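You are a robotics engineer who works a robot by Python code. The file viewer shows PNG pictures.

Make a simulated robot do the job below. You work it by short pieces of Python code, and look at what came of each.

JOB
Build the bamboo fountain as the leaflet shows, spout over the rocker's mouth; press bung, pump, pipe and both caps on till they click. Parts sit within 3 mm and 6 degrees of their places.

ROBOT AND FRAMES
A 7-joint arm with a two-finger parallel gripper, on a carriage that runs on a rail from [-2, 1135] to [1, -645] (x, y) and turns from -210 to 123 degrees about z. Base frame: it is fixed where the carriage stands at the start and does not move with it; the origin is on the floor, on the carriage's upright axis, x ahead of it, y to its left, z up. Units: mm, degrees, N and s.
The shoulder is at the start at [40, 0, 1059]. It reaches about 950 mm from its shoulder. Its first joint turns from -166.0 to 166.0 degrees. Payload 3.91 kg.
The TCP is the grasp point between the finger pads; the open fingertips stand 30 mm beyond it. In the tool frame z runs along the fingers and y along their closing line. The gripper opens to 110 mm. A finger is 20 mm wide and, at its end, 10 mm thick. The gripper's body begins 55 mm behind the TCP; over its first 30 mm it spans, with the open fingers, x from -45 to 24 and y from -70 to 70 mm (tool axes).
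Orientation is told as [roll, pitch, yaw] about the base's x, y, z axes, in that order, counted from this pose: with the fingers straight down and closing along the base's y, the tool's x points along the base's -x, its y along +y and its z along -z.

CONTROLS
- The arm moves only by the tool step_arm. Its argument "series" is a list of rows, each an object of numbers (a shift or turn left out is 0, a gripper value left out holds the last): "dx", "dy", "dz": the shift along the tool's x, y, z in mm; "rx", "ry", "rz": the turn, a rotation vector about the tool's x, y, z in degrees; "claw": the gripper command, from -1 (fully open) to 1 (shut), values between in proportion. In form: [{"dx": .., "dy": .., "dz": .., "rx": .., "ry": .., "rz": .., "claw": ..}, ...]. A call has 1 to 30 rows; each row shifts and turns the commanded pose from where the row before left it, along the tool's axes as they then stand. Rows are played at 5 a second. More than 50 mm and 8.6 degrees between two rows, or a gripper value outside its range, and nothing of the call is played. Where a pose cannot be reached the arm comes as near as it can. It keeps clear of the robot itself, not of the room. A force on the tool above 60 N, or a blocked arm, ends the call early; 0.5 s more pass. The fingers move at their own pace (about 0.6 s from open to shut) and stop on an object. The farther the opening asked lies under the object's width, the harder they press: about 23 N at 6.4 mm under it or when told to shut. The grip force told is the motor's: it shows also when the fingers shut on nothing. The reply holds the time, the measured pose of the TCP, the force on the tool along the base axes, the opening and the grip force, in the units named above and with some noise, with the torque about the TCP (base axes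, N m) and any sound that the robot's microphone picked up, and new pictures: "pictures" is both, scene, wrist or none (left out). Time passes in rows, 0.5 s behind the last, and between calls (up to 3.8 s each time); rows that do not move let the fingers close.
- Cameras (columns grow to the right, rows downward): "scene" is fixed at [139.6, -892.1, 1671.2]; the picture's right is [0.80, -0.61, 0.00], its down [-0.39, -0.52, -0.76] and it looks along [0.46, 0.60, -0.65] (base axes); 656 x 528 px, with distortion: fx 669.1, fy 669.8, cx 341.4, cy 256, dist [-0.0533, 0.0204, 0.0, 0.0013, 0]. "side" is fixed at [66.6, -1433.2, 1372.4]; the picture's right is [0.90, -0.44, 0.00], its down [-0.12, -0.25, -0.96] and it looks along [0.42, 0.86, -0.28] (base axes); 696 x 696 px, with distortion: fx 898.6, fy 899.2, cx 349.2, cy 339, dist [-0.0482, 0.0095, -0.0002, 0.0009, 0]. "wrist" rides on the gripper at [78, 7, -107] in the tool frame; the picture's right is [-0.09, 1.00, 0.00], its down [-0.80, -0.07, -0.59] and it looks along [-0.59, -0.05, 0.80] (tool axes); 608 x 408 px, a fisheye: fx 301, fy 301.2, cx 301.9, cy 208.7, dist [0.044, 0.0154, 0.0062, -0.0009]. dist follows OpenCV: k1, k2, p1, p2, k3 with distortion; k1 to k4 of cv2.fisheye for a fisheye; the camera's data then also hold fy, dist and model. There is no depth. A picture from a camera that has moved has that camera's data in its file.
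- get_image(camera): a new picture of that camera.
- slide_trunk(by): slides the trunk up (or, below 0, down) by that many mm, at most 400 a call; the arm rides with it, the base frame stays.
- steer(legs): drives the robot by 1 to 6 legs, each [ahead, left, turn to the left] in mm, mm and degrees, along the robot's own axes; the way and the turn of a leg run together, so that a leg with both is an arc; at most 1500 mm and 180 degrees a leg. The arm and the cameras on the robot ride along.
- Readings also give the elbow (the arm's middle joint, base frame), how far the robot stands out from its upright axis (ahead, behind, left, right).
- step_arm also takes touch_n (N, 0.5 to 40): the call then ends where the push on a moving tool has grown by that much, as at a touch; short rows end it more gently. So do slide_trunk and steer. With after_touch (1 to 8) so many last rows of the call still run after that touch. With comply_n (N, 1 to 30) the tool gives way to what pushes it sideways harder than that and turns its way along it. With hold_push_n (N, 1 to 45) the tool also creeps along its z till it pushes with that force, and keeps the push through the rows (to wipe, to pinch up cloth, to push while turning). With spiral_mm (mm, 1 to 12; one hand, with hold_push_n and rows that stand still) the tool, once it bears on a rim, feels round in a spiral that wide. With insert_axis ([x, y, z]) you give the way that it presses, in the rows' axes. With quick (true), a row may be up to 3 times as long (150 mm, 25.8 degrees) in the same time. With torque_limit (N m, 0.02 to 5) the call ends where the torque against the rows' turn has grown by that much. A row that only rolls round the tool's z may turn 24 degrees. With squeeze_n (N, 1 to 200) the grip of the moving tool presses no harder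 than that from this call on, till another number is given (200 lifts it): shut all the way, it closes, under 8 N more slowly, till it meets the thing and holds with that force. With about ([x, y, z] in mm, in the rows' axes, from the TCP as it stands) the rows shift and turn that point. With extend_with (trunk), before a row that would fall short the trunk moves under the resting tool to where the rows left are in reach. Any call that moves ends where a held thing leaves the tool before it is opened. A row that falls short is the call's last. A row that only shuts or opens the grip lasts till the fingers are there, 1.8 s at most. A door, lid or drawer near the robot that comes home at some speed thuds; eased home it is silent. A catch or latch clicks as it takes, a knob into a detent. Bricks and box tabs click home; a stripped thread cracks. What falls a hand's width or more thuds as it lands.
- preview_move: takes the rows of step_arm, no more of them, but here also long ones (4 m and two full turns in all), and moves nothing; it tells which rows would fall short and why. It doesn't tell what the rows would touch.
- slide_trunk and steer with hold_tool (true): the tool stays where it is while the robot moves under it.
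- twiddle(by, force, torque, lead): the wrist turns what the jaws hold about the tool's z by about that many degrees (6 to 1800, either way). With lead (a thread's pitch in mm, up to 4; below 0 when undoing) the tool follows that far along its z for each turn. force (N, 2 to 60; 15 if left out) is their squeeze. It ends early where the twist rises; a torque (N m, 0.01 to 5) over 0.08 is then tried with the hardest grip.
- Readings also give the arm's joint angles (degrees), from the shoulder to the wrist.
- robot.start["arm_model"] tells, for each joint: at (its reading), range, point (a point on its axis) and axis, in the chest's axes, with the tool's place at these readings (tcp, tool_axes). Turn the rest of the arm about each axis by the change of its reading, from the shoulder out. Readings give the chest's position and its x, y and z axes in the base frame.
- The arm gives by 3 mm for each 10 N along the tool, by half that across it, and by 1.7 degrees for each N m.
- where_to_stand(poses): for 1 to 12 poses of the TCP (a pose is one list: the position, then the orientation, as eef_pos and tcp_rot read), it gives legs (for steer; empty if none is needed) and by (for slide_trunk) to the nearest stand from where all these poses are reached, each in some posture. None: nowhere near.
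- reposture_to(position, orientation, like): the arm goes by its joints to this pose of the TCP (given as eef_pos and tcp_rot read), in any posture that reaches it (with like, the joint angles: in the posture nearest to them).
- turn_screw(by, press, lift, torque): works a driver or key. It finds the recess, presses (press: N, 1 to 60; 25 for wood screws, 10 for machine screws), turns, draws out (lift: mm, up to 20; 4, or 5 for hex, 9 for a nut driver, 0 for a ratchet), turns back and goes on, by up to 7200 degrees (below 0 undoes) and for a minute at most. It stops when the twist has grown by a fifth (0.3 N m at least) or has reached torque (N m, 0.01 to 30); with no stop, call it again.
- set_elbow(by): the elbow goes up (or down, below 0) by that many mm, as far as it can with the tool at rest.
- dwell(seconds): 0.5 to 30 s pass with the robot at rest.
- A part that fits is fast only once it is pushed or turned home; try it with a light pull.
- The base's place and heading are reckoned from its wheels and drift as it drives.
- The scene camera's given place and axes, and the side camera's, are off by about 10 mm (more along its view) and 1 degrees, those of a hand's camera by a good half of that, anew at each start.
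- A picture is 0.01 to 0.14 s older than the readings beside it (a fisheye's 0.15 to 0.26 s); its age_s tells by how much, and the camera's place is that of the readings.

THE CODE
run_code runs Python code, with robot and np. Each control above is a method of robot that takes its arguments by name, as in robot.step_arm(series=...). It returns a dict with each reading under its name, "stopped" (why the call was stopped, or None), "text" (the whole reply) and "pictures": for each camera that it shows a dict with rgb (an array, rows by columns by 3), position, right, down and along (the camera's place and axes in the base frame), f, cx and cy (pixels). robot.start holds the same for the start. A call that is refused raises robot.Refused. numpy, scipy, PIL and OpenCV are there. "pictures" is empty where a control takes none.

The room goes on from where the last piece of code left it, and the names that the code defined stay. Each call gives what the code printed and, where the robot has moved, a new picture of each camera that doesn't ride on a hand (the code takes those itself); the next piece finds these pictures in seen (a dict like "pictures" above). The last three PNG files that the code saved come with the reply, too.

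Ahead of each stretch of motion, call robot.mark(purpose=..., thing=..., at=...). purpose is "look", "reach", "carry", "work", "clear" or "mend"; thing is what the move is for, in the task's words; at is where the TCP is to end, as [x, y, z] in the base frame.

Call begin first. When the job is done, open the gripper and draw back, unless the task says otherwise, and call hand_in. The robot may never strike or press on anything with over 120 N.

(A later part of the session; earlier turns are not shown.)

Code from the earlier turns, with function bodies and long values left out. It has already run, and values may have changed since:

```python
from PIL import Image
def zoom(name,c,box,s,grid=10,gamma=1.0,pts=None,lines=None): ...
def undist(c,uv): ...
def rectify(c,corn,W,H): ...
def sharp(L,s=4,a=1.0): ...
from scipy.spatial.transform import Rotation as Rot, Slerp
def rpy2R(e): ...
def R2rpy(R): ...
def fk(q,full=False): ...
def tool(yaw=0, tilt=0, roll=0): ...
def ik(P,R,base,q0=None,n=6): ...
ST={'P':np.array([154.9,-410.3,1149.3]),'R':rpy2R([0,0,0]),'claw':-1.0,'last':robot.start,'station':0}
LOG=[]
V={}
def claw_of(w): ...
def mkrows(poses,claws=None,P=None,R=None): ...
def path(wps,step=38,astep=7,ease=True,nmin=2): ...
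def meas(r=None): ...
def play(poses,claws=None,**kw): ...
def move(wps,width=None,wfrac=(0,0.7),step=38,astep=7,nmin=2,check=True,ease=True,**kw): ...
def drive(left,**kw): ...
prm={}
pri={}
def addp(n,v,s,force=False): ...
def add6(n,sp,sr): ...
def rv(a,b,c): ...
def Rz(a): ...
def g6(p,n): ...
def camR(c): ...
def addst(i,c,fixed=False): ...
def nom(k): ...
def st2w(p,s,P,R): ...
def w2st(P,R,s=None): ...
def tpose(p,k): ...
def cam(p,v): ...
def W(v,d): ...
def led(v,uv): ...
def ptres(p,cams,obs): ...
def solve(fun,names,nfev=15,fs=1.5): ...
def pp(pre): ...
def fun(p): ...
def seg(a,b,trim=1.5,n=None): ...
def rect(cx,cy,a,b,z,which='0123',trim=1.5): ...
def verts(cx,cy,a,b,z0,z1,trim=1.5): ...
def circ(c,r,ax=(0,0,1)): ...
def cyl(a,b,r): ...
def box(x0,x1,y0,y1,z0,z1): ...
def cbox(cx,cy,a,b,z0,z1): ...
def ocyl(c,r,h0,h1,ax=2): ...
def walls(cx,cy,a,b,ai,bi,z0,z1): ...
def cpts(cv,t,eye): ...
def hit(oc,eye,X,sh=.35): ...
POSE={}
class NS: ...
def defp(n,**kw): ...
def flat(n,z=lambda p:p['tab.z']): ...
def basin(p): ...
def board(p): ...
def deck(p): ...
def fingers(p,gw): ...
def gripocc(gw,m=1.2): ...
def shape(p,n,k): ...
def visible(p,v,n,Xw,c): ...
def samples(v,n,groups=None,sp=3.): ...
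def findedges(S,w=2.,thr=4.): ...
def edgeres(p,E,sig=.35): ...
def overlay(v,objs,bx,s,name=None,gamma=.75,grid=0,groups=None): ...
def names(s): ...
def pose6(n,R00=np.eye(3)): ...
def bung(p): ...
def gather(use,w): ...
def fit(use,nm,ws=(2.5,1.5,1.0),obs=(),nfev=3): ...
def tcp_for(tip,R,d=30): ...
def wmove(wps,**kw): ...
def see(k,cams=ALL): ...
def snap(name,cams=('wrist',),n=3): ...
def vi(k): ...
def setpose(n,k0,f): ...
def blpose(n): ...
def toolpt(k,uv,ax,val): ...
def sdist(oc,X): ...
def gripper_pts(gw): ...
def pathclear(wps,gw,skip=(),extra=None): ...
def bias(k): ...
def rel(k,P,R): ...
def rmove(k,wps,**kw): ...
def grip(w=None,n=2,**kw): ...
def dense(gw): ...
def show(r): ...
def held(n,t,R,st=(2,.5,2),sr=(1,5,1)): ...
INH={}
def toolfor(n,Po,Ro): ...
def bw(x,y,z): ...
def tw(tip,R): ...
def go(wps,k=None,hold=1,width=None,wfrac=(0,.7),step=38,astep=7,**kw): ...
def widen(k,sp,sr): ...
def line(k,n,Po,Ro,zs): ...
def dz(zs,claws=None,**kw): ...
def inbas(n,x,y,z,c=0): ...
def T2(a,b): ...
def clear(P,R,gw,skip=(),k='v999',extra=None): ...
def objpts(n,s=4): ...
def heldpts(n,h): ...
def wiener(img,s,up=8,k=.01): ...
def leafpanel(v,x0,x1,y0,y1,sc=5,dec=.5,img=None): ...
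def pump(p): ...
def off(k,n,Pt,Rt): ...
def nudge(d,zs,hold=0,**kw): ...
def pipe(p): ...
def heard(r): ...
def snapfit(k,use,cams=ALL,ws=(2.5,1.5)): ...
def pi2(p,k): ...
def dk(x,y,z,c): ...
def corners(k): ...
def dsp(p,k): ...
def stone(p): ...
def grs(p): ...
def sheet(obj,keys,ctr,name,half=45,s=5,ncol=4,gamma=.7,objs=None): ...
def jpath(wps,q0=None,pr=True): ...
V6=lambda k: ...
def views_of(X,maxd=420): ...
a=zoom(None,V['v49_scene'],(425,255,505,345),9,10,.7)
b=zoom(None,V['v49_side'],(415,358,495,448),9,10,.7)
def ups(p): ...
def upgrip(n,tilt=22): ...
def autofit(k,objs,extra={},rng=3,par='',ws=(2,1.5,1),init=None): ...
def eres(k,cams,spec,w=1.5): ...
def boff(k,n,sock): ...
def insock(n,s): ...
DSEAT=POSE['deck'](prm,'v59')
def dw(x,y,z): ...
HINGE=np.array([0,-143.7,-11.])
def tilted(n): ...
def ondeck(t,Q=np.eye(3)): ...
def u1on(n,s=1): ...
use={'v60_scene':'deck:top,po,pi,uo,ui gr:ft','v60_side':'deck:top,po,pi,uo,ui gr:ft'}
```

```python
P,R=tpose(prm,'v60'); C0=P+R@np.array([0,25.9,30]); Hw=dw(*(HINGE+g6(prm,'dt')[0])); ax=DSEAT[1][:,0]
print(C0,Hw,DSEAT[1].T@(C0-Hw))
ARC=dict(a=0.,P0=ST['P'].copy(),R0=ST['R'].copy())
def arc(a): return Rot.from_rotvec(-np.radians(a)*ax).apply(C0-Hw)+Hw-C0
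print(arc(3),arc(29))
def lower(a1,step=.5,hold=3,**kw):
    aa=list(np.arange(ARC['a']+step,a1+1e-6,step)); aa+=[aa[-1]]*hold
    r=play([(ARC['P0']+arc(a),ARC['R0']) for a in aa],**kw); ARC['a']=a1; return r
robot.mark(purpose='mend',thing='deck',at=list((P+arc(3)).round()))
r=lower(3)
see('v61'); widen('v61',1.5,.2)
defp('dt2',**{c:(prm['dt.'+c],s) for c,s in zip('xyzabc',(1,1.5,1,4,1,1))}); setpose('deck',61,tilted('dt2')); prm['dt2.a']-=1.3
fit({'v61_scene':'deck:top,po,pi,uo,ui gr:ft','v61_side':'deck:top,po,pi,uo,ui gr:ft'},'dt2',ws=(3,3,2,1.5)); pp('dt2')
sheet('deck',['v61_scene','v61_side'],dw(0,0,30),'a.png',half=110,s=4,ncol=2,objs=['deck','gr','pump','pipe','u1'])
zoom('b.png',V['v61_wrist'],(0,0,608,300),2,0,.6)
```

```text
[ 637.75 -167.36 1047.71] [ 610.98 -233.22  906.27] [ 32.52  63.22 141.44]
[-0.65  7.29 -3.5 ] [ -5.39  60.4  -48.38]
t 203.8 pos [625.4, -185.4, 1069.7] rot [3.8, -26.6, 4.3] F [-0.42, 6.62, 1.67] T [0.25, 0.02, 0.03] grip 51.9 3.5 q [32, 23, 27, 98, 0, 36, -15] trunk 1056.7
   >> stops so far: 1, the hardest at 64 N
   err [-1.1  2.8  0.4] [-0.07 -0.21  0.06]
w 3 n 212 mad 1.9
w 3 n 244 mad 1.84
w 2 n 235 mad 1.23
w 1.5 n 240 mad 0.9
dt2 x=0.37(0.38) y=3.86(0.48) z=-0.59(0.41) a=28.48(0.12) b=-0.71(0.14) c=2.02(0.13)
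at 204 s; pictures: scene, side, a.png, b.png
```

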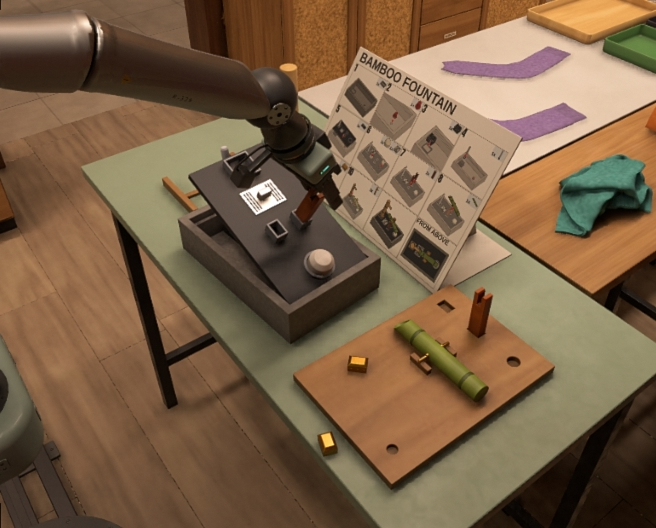

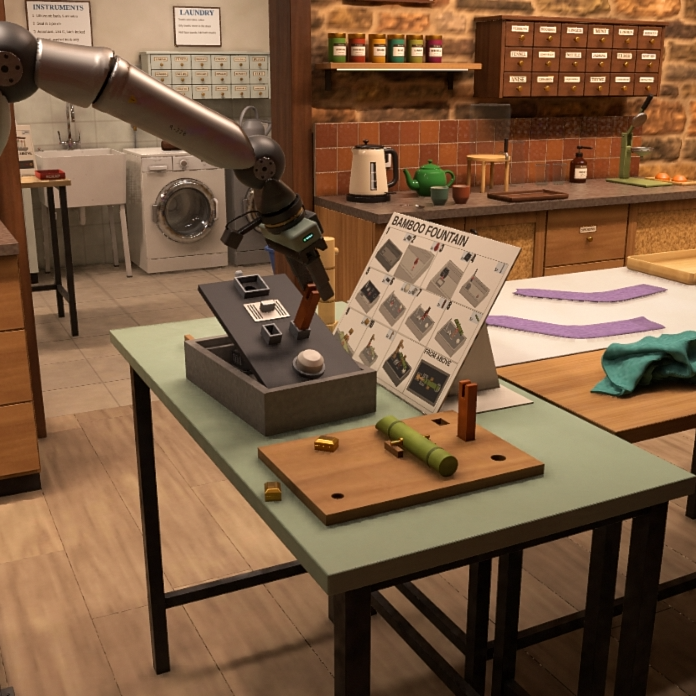

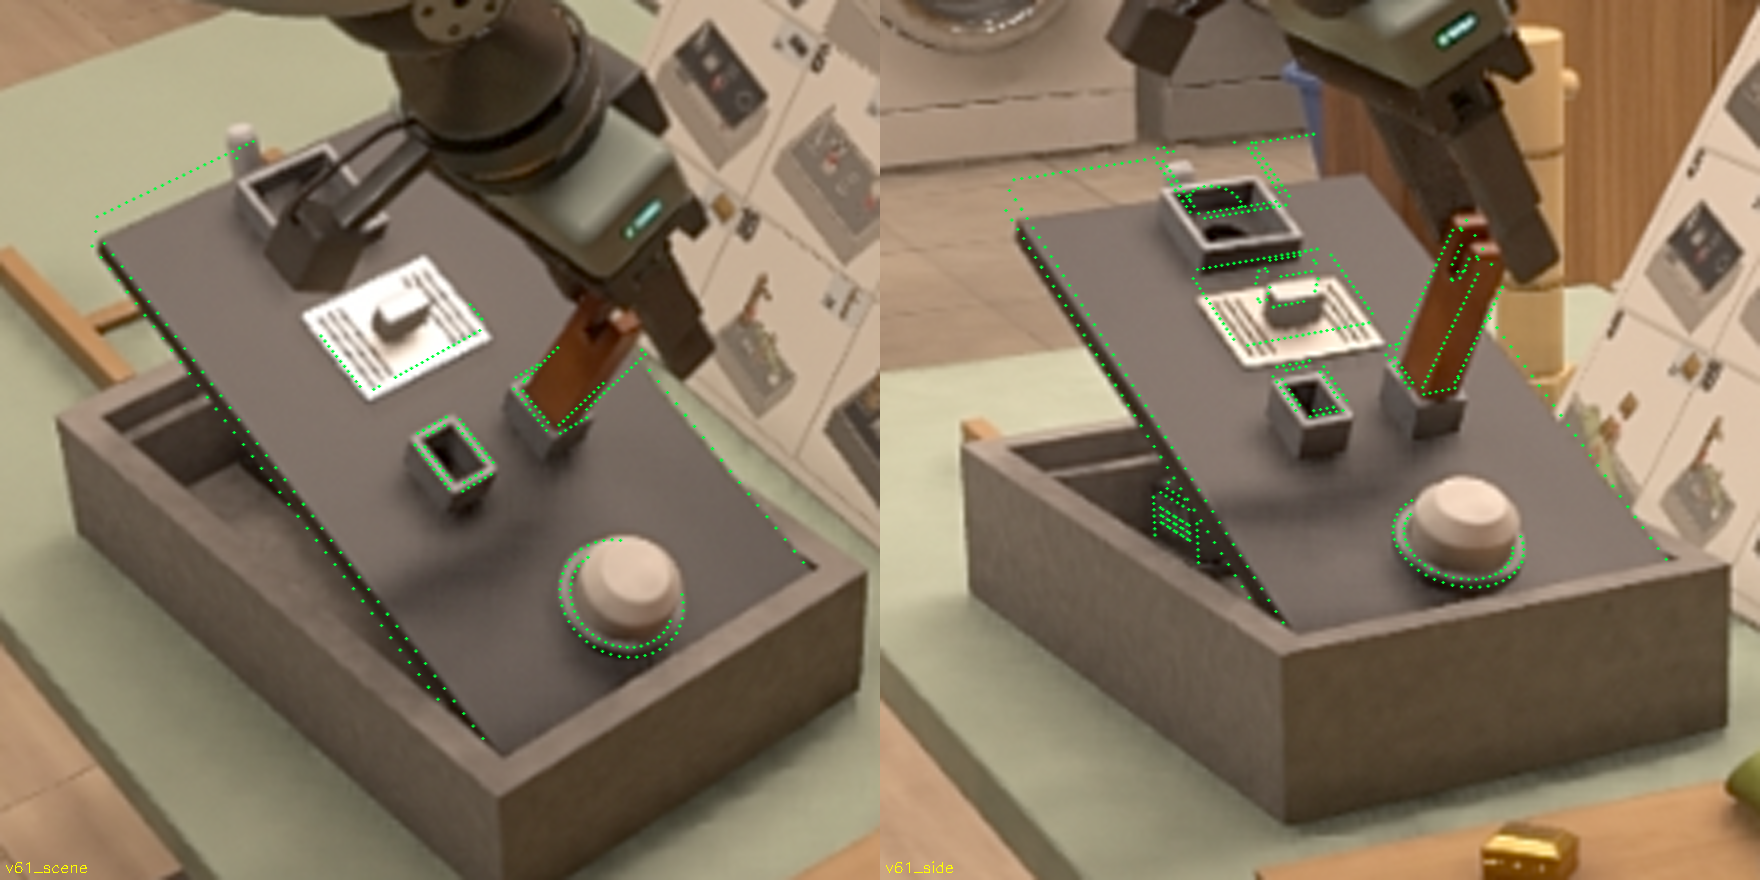

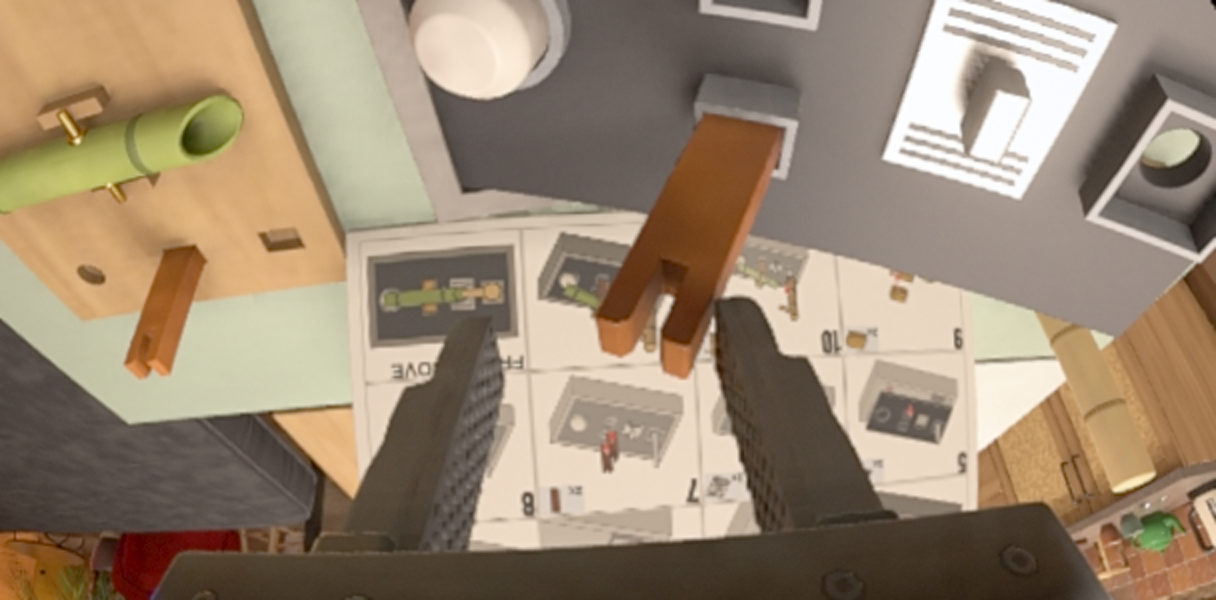

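```python
for c in 'xyzabc': prm['dt2.'+c]=prm['dt.'+c]
prm['dt2.a']=24.3
fit({'v61_scene':'deck:top,po,pi,uo,ui gr:ft','v61_side':'deck:top,po,pi,uo,ui gr:ft'},'dt2',ws=(3,3,2,1.5)); pp('dt2')
ims=[zoom(None,V[k],(220,335,270,385),12,5,.4) for k in ['v60_side','v61_side','v33_side']]
ims2=[zoom(None,V[k],(205,200,255,250),12,5,.4) for k in ['v60_scene','v61_scene','v33_scene']]
Image.fromarray(np.vstack([np.hstack(ims),np.hstack(ims2)])).save('a.png')
a=zoom(None,V['v61_scene'],(205,135,255,185),12,5,.7); b=zoom(None,V['v61_side'],(220,255,270,305),12,5,.7)
Image.fromarray(np.hstack([a,b])).save('b.png')
```

```text
w 3 n 316 mad 0.25
w 3 n 320 mad 0.24
w 2 n 314 mad 0.24
w 1.5 n 314 mad 0.22
dt2 x=1.17(0.29) y=3.25(0.33) z=0.45(0.30) a=23.26(0.08) b=-0.10(0.10) c=0.08(0.08)
Traceback (most recent call last):
  File "code131", line 5, in <module>
    ims=[zoom(None,V[k],(220,335,270,385),12,5,.4) for k in ['v60_side','v61_side','v33_side']]
                   ~^^^
KeyError: 'v33_side'
at 204 s; pictures: none, as the robot has not moved
```

```python
print([k for k in V if k.endswith('side') and 30<=vi(k[:-5])<=37])
kk=[k[:-5] for k in V if k.endswith('side') and 33<=vi(k[:-5])<=36][-1]
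ims=[zoom(None,V[k+'_side'],(220,335,270,385),11,5,.4) for k in ['v60','v61',kk]]
ims2=[zoom(None,V[k+'_scene'],(205,200,255,250),11,5,.4) for k in ['v60','v61',kk]]
Image.fromarray(np.vstack([np.hstack(ims),np.hstack(ims2)])).save('a.png')
a=zoom(None,V['v61_scene'],(205,135,255,185),12,5,.7); b=zoom(None,V['v61_side'],(220,255,270,305),12,5,.7)
Image.fromarray(np.hstack([a,b])).save('b.png')
```

```text
['v31_side', 'v32_side', 'v34_side', 'v35_side', 'v36_side', 'v37_side']
at 204 s; pictures: a.png, b.png
```

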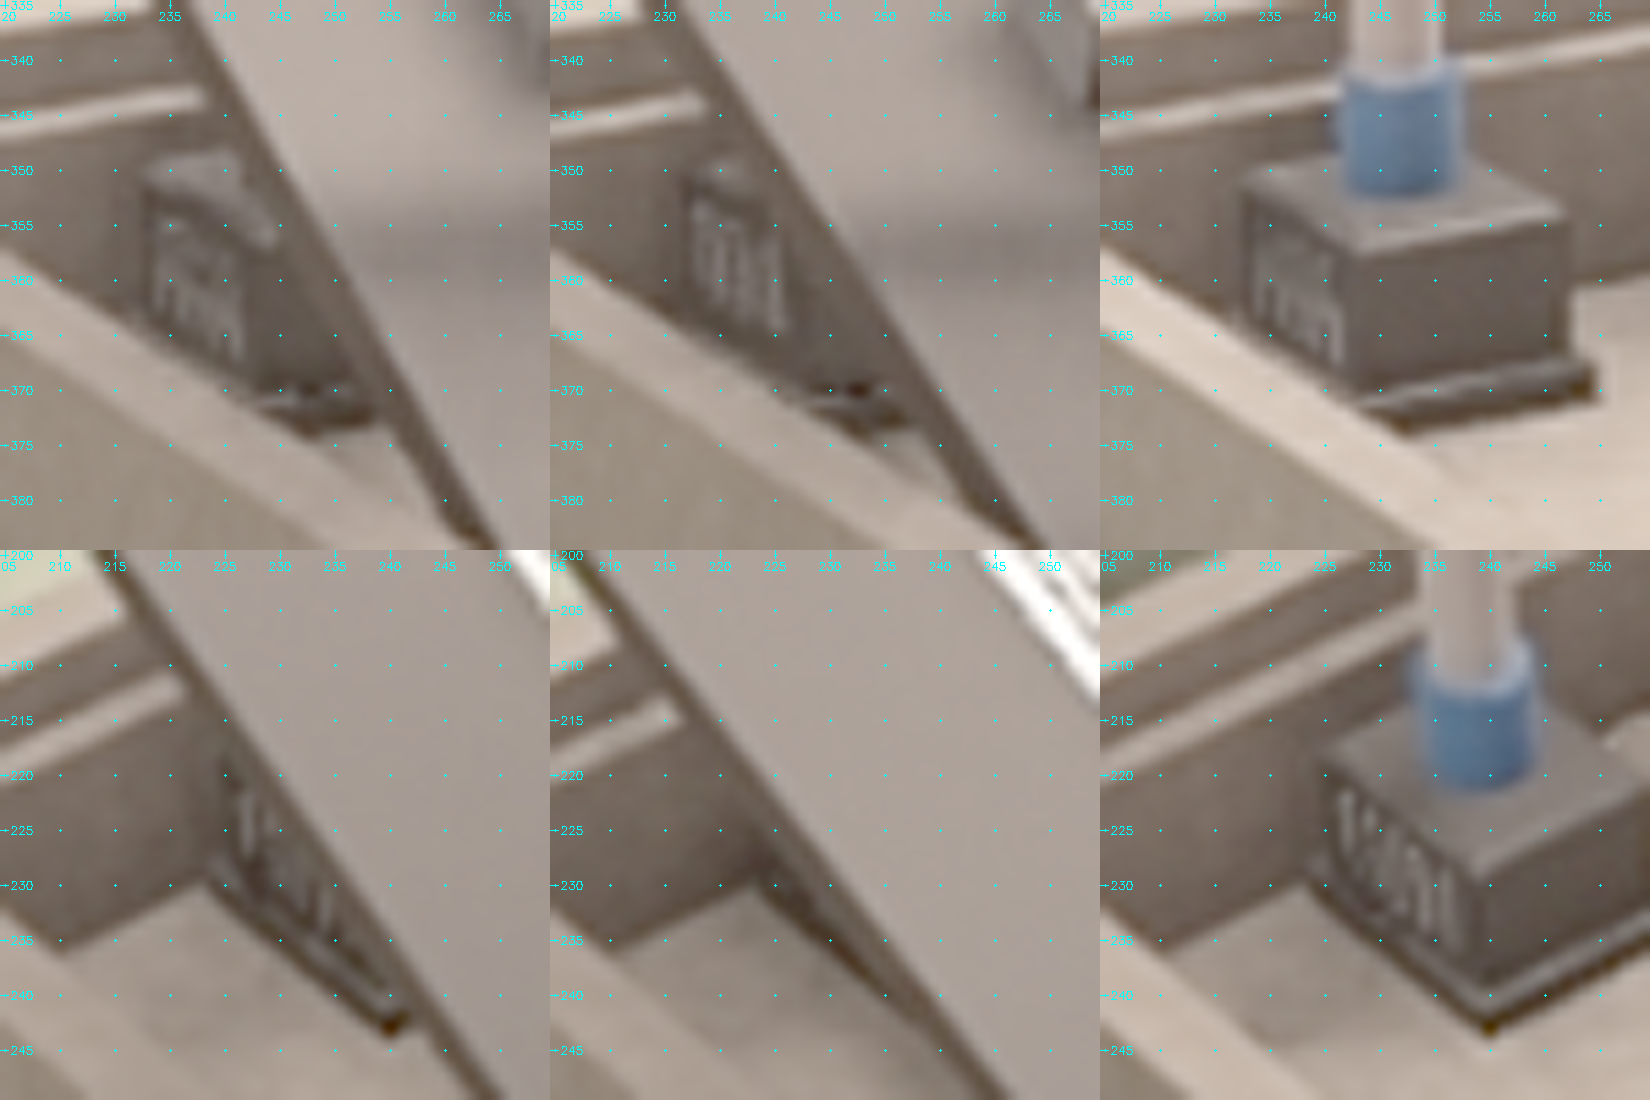

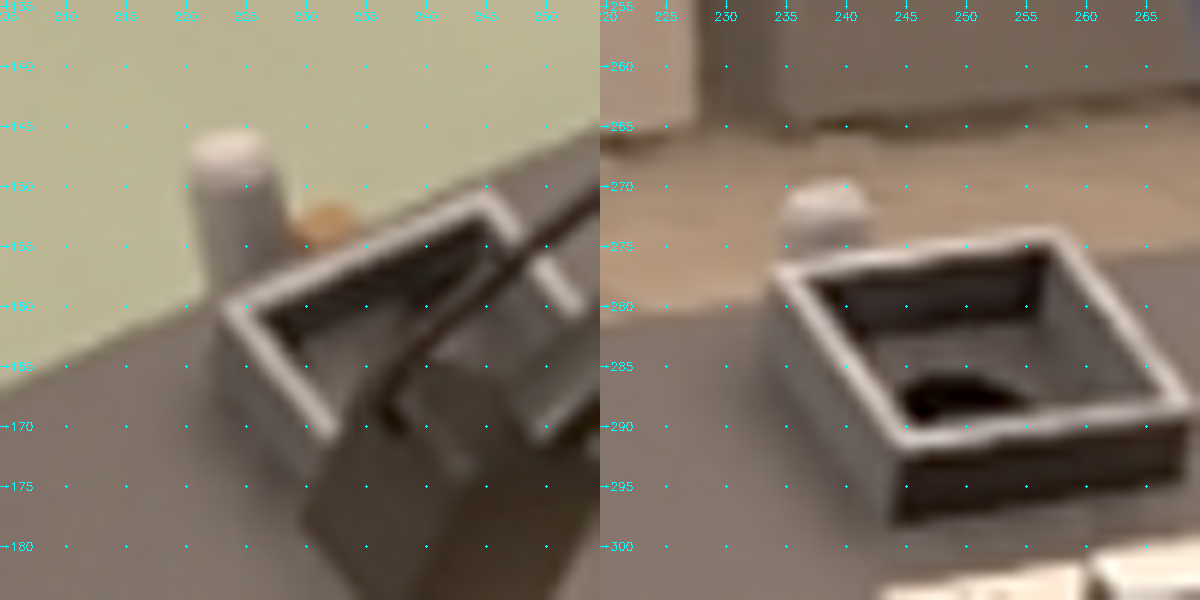

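```python
for c in 'xyzabc': prm['v61.'+c]=prm['v60.'+c]
DK='deck:top,po,pi,uo,ui'
def fitdeck(k,dn,un,prev,da,dprev,uprev):
    widen(k,1.5,.2)
    for c in 'xyzabc': prm[k+'.'+c]=prm[prev+'.'+c]
    if dn+'.a' not in prm or dn!='dt2':
        defp(dn,**{c:(prm[dprev+'.'+c],s) for c,s in zip('xyzabc',(1,1.5,1,6,1,1))}); setpose('deck',vi(k),tilted(dn))
        best=[]
        a0=prm[dn+'.a']-da
        for a in np.arange(a0-4,a0+4.1,.5):
            prm[dn+'.a']=a; E=gather({k+'_scene':DK+' gr:ft',k+'_side':DK+' gr:ft'},1.5); best.append((-np.exp(-edgeres(prm,E)**2/2).sum(),a))
        prm[dn+'.a']=min(best)[1]; pri[dn+'.a']=(prm[dn+'.a'],3)
    fit({k+'_scene':DK+' gr:ft',k+'_side':DK+' gr:ft'},dn,ws=(2,1.5))
    fit({k+'_wrist':DK+' gr:ft,ht u2 brd bas',k+'_scene':DK+' gr:ft',k+'_side':DK+' gr:ft'},V6(k)+' '+dn,ws=(3,2,1.5)); pp(k+' '+dn)
    defp(un,**{c:(prm[uprev+'.'+c],s) for c,s in zip('xyzabc',(.7,1,4,4,4,3))}); setpose('u1',vi(k),u1on(un))
fitdeck('v61','dt2','u1t2','v60',0,'dt','u1t')
def fitu(k,un):
    best=[]; b={c:prm[un+'.'+c] for c in 'xyzabc'}
    for dzz in (-3,0,3):
        for da in (-2,0,2):
            for db in (-2,0,2):
                for c in b: prm[un+'.'+c]=b[c]
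                prm[un+'.z']+=dzz; prm[un+'.a']+=da; prm[un+'.b']+=db
                u={k+'_wrist':'u1:v,t,sv,sb',k+'_side':'u1:v,t'}
                for w in (3,2): E=gather(u,w); solve(lambda p:edgeres(p,E),names(un),2)
                E=gather(u,1.); best.append((-np.exp(-edgeres(prm,E)**2/2).sum(),[prm[un+'.'+c] for c in 'xyzabc']))
    best.sort(key=lambda x:x[0])
    for c,v in zip('xyzabc',best[0][1]): prm[un+'.'+c]=v
    fit(u,un,ws=(1.5,1)); pp(un)
    P,R=tpose(prm,k); Pu,Ru=POSE['u1'](prm,k); gw=V[k+'_wrist']['gw']
    for x in(-10,10): print('finger tip corner in upright frame',(Ru.T@(P+R@[x,gw/2,30]-Pu)).round(1), 'other',(Ru.T@(P+R@[x,-gw/2,30]-Pu)).round(1))
prm['u1t2.z']=5.
fitu('v61','u1t2')
overlay('v61_wrist',['deck','gr','u1','stone','bas','brd','u2','fin'],(200,0,608,280),3.5,'b.png')
```

```text
w 2 n 313 mad 0.23
w 1.5 n 313 mad 0.22
w 3 n 863 mad 0.31
w 2 n 860 mad 0.3
w 1.5 n 858 mad 0.3
v61 x=0.34(0.13) y=-1.33(0.12) z=-0.11(0.08) a=0.01(0.03) b=-0.10(0.05) c=-0.14(0.02)
dt2 x=1.07(0.13) y=3.52(0.13) z=0.78(0.15) a=23.08(0.05) b=-0.20(0.07) c=-0.07(0.04)
w 1.5 n 196 mad 0.37
w 1 n 195 mad 0.38
u1t2 x=-0.33(0.23) y=0.62(0.10) z=5.01(0.12) a=6.64(0.08) b=2.97(0.21) c=0.00(0.23)
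finger tip corner in upright frame [11.  15.8 -7.4] other [ 10.7 -30.7  15.7]
finger tip corner in upright frame [ -6.4  11.6 -16.2] other [ -6.7 -34.9   6.9]
at 204 s; pictures: b.png
```

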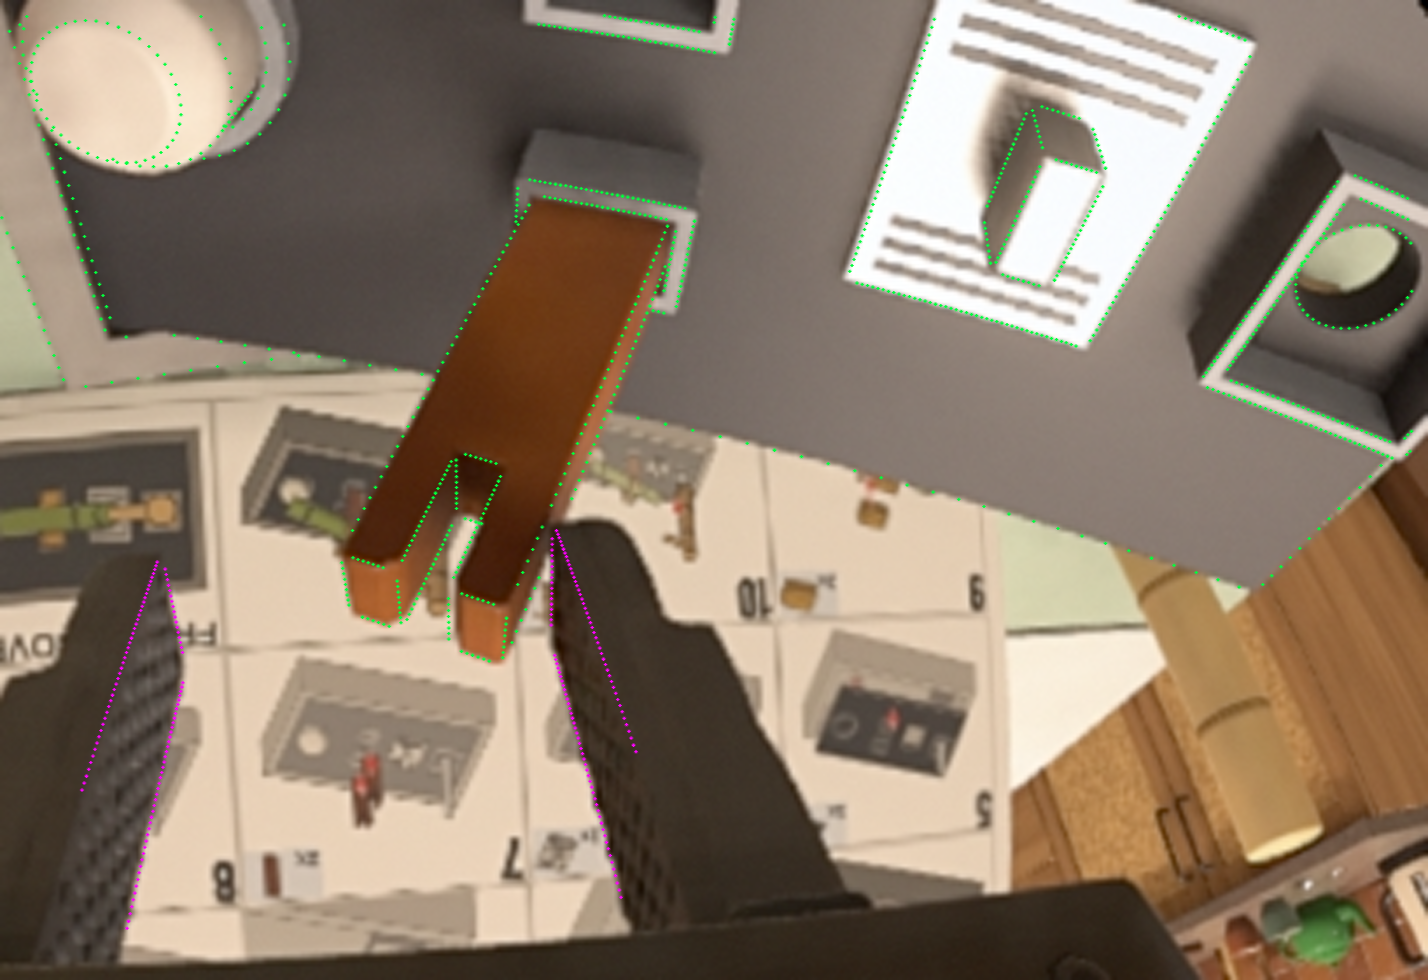

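```python
def newarc(k,dn):
    global C0,Hw
    P,R=tpose(prm,k); C0=P+R@np.array([10,V[k+'_wrist']['gw']/2,30]); Hw=dw(*(HINGE+g6(prm,dn)[0])); ARC.update(a=0.,P0=ST['P'].copy(),R0=ST['R'].copy())
newarc('v61','dt2'); print(arc(5))
r=lower(5,step=.5)
see('v62')
fitdeck('v62','dt3','u1t3','v61',5.3,'dt2','u1t2'); fitu('v62','u1t3')
sheet('deck',['v62_scene','v62_side'],dw(0,30,20),'a.png',half=100,s=4,ncol=2,objs=['deck'],gamma=.55)
overlay('v62_wrist',['deck','gr','u1','fin'],(200,0,608,280),2.5,'b.png')
```

```text
[-1.02 11.39 -7.05]
t 206.5 pos [624.5, -173.8, 1063.5] rot [3.8, -26.5, 4.1] F [-1.2, 7.19, 1.63] T [0.23, 0.05, 0.03] grip 52.1 3.5 q [31, 23, 26, 99, -1, 35, -14] trunk 1056.7
   >> stops so far: 1, the hardest at 64 N
   err [-1.   3.   1.3] [-0.08 -0.11 -0.14]
w 2 n 303 mad 0.23
w 1.5 n 304 mad 0.23
w 3 n 862 mad 0.34
w 2 n 859 mad 0.33
w 1.5 n 852 mad 0.31
v62 x=0.59(0.13) y=-1.28(0.12) z=0.01(0.08) a=-0.07(0.03) b=-0.10(0.05) c=0.04(0.02)
dt3 x=0.80(0.13) y=2.16(0.12) z=1.04(0.15) a=16.85(0.04) b=-0.11(0.07) c=-0.11(0.04)
w 1.5 n 190 mad 0.36
w 1 n 188 mad 0.35
u1t3 x=-0.46(0.23) y=0.70(0.09) z=5.70(0.12) a=7.40(0.07) b=3.45(0.21) c=0.19(0.22)
finger tip corner in upright frame [11.2 15.  -6. ] other [ 10.9 -33.7  12.6]
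finger tip corner in upright frame [ -6.1  11.5 -15.3] other [ -6.4 -37.1   3.3]
at 207 s; pictures: scene, side, a.png, b.png
```

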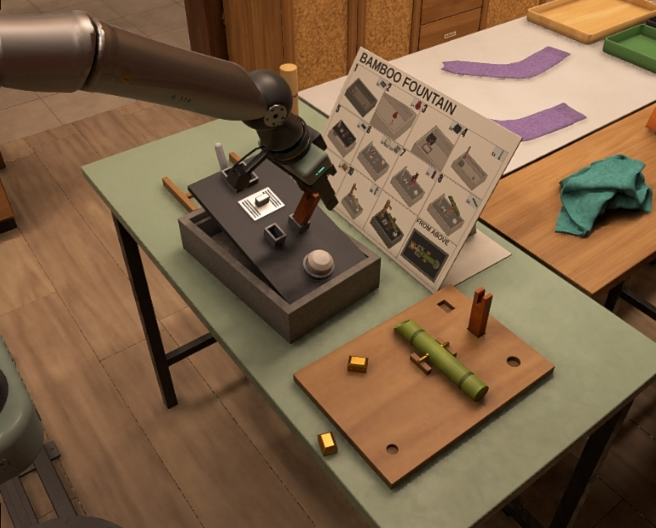

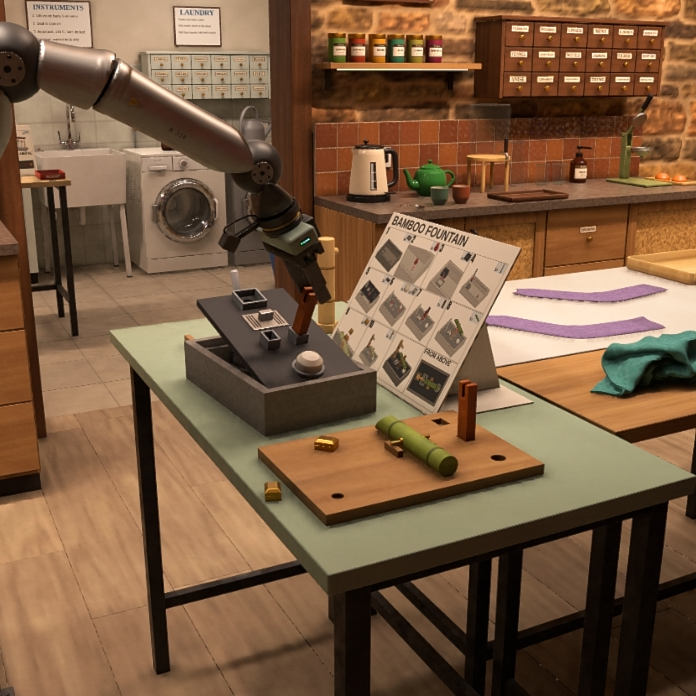

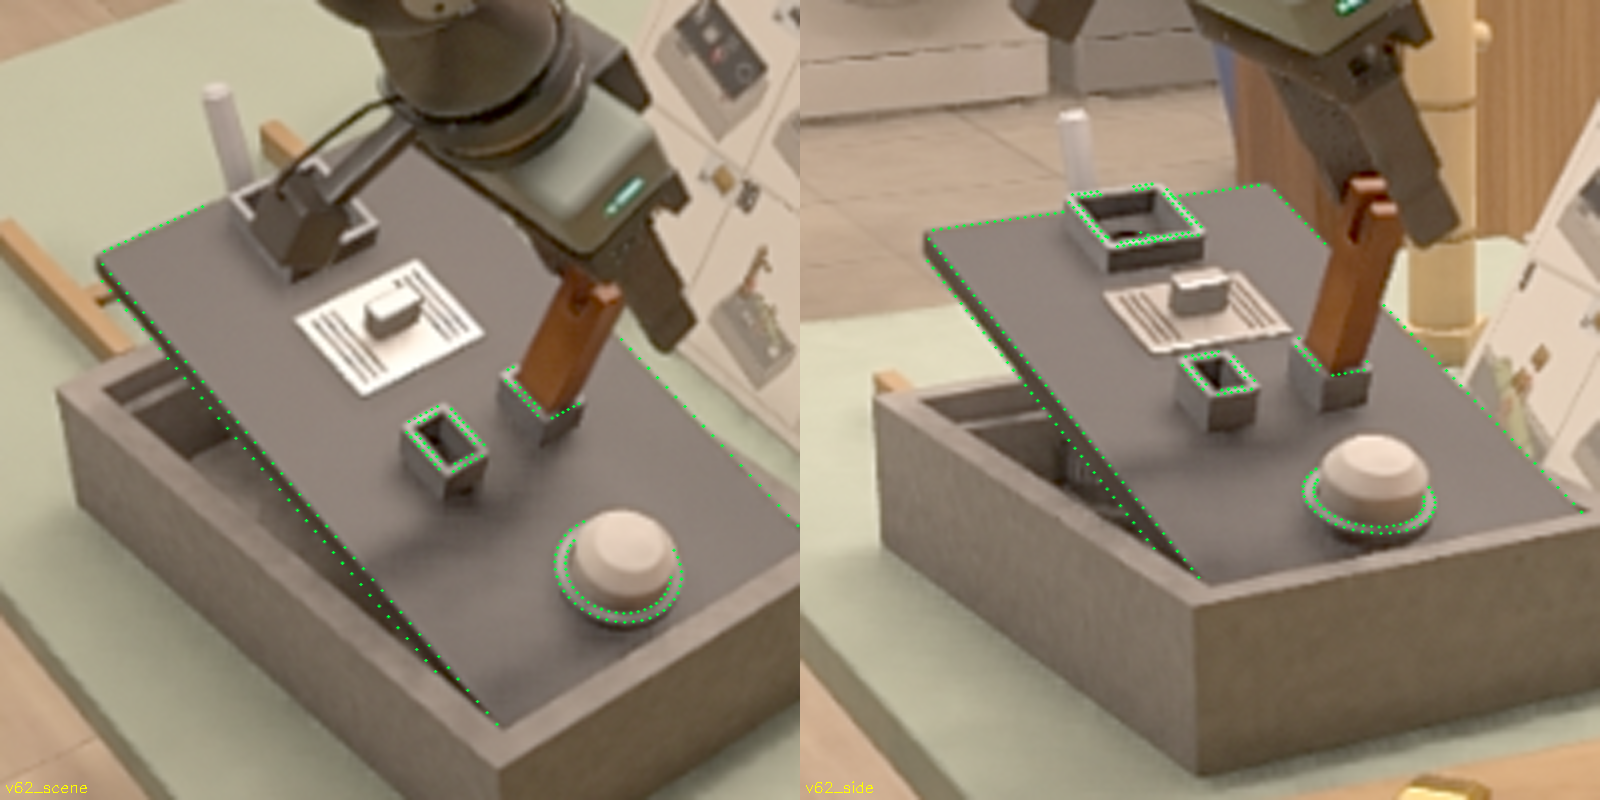

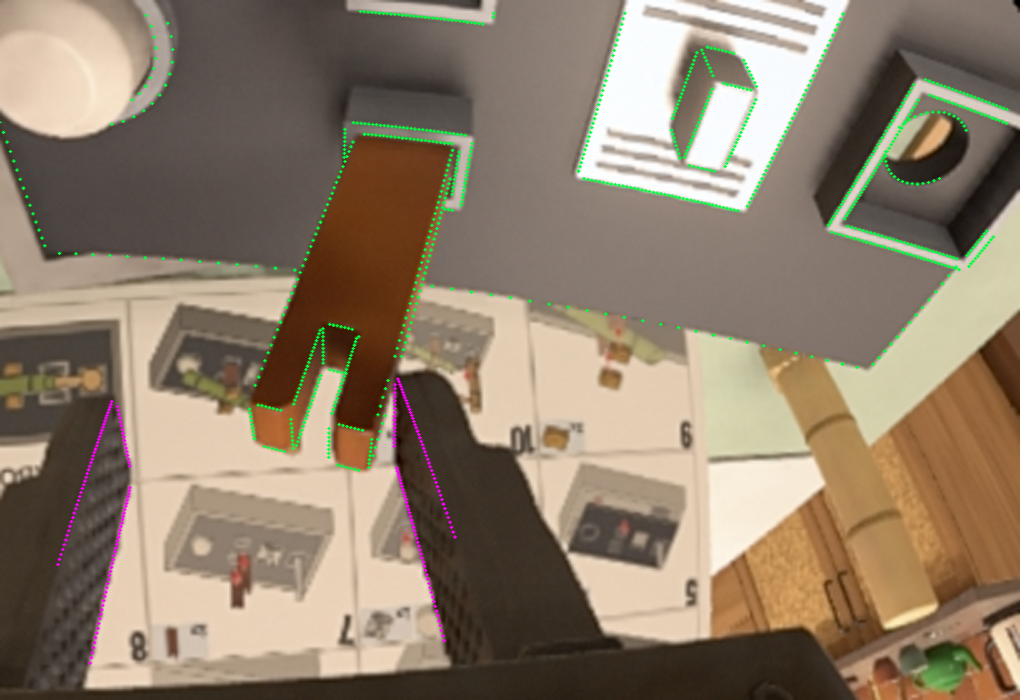

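```python
newarc('v62','dt3'); print(arc(4.5))
r=lower(4.5,step=.5)
see('v63')
fitdeck('v63','dt4','u1t4','v62',5,'dt3','u1t3'); fitu('v63','u1t4')
sheet('deck',['v63_scene','v63_side'],dw(0,30,20),'a.png',half=100,s=4,ncol=2,objs=['deck'],gamma=.55)
overlay('v63_wrist',['deck','gr','u1','fin'],(200,0,608,280),2.5,'b.png')
```

```text
[-0.86  9.63 -7.27]
t 209.0 pos [623.9, -163.6, 1054.7] rot [3.8, -26.5, 4.1] F [-0.91, 7.31, 0.38] T [0.2, 0.03, 0.01] grip 52.1 4.0 q [30, 23, 26, 100, -1, 33, -12] trunk 1056.7
   >> stops so far: 1, the hardest at 64 N
   err [-0.8  3.6 -0.3] [-0.08 -0.11 -0.14]
w 2 n 297 mad 0.28
w 1.5 n 299 mad 0.29
w 3 n 870 mad 0.35
w 2 n 869 mad 0.34
w 1.5 n 866 mad 0.34
v63 x=0.46(0.14) y=-1.02(0.12) z=-0.48(0.08) a=-0.01(0.03) b=-0.10(0.05) c=-0.04(0.02)
dt4 x=0.87(0.13) y=1.01(0.11) z=0.82(0.15) a=11.21(0.04) b=-0.03(0.07) c=-0.06(0.04)
w 1.5 n 205 mad 0.43
w 1 n 201 mad 0.43
u1t4 x=-0.62(0.23) y=0.77(0.09) z=6.63(0.13) a=7.96(0.07) b=2.96(0.22) c=-0.40(0.21)
finger tip corner in upright frame [11.3 14.4 -5.1] other [ 11.8 -35.8   9.2]
finger tip corner in upright frame [ -6.1  11.5 -14.5] other [ -5.6 -38.6  -0.3]
at 209 s; pictures: scene, side, a.png, b.png
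```

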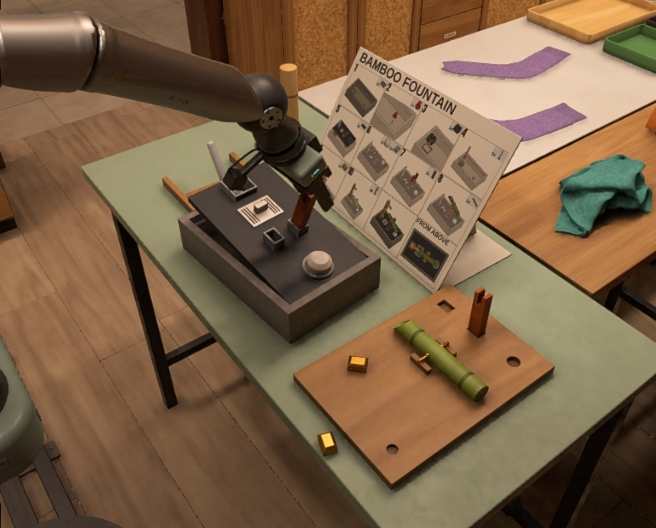

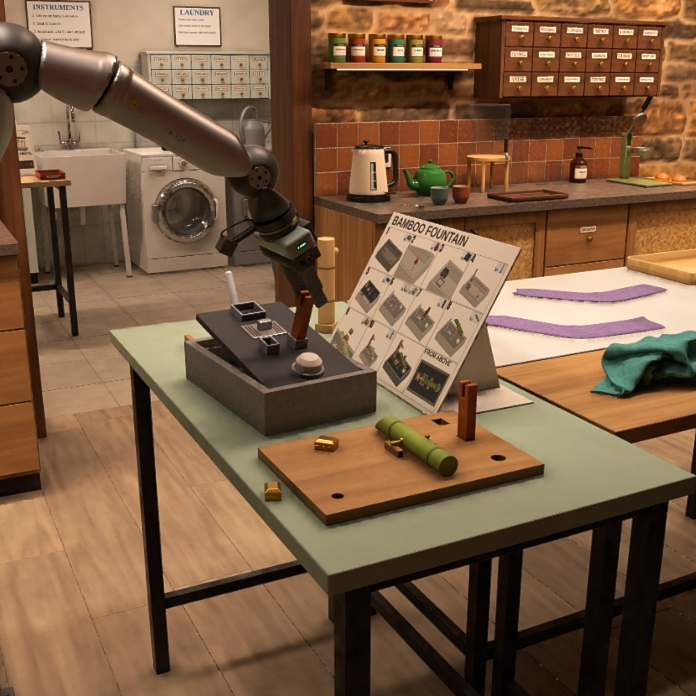

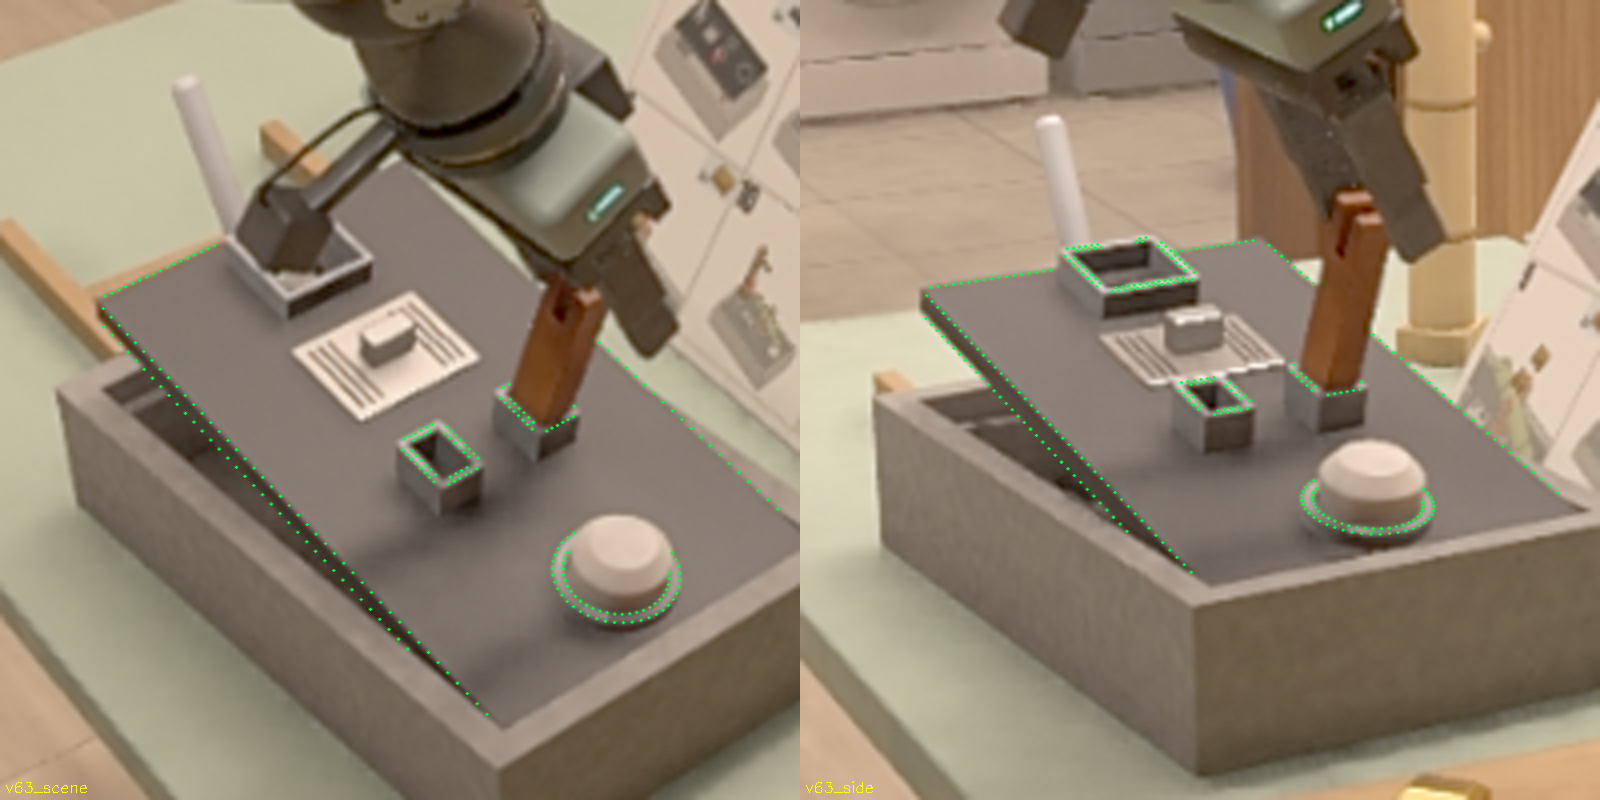

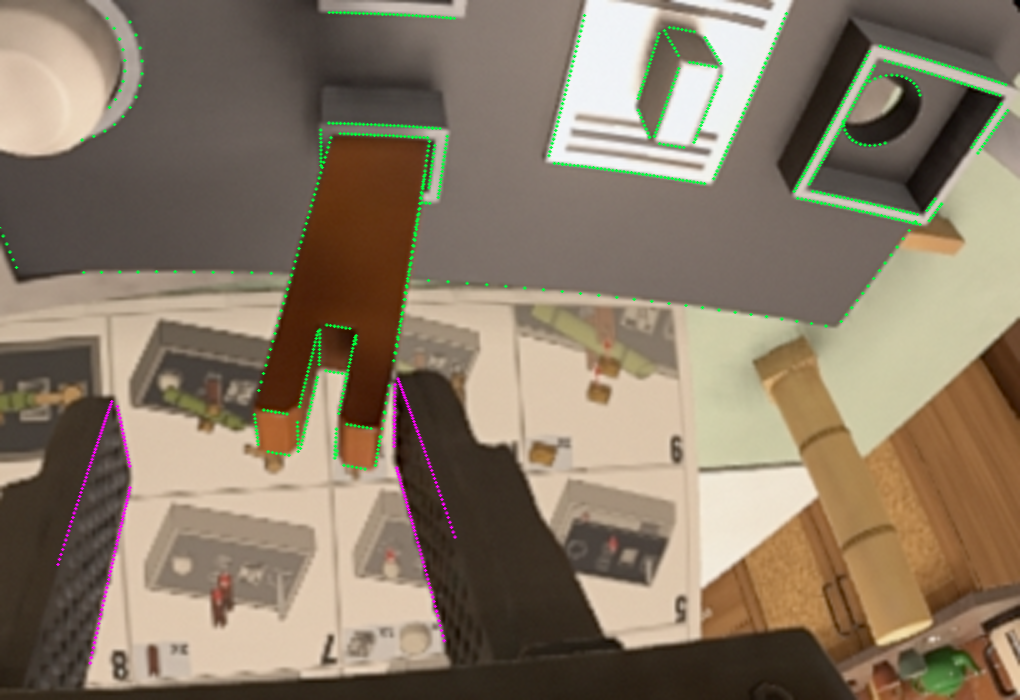

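```python
newarc('v63','dt4'); print(arc(4.5))
ARC['P0']=ARC['P0']+[0,0,-1.0]
r=lower(4.5,step=.5)
see('v64')
fitdeck('v64','dt5','u1t5','v63',4,'dt4','u1t4'); fitu('v64','u1t5')
sheet('deck',['v64_scene','v64_side'],dw(0,50,20),'a.png',half=100,s=4,ncol=2,objs=['deck'],gamma=.55)
overlay('v64_wrist',['deck','gr','u1','fin'],(200,0,608,280),2.5,'b.png')
```

```text
[-0.8   8.99 -8.1 ]
t 211.5 pos [623.9, -156.6, 1047.8] rot [3.8, -26.7, 4.2] F [-0.37, 5.63, 3.72] T [0.28, 0.0, 0.06] grip 51.7 2.3 q [28, 24, 25, 101, -2, 32, -11] trunk 1056.7
   >> stops so far: 1, the hardest at 64 N
   err [0.  1.6 1.9] [-0.07 -0.31 -0.04]
w 2 n 279 mad 0.31
w 1.5 n 277 mad 0.3
w 3 n 859 mad 0.34
w 2 n 843 mad 0.31
w 1.5 n 844 mad 0.31
v64 x=0.54(0.15) y=-0.92(0.12) z=-0.32(0.08) a=-0.09(0.03) b=-0.12(0.05) c=-0.03(0.02)
dt5 x=1.01(0.13) y=0.18(0.10) z=0.48(0.14) a=6.96(0.04) b=-0.04(0.06) c=-0.06(0.04)
w 1.5 n 180 mad 0.42
w 1 n 174 mad 0.39
u1t5 x=-0.64(0.23) y=0.63(0.12) z=7.75(0.14) a=8.40(0.09) b=3.35(0.24) c=-0.88(0.24)
finger tip corner in upright frame [11.1 14.  -5.6] other [ 12.2 -36.6   5.3]
finger tip corner in upright frame [ -6.2  11.5 -15.3] other [ -5.1 -39.   -4.5]
at 212 s; pictures: scene, side, a.png, b.png
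```

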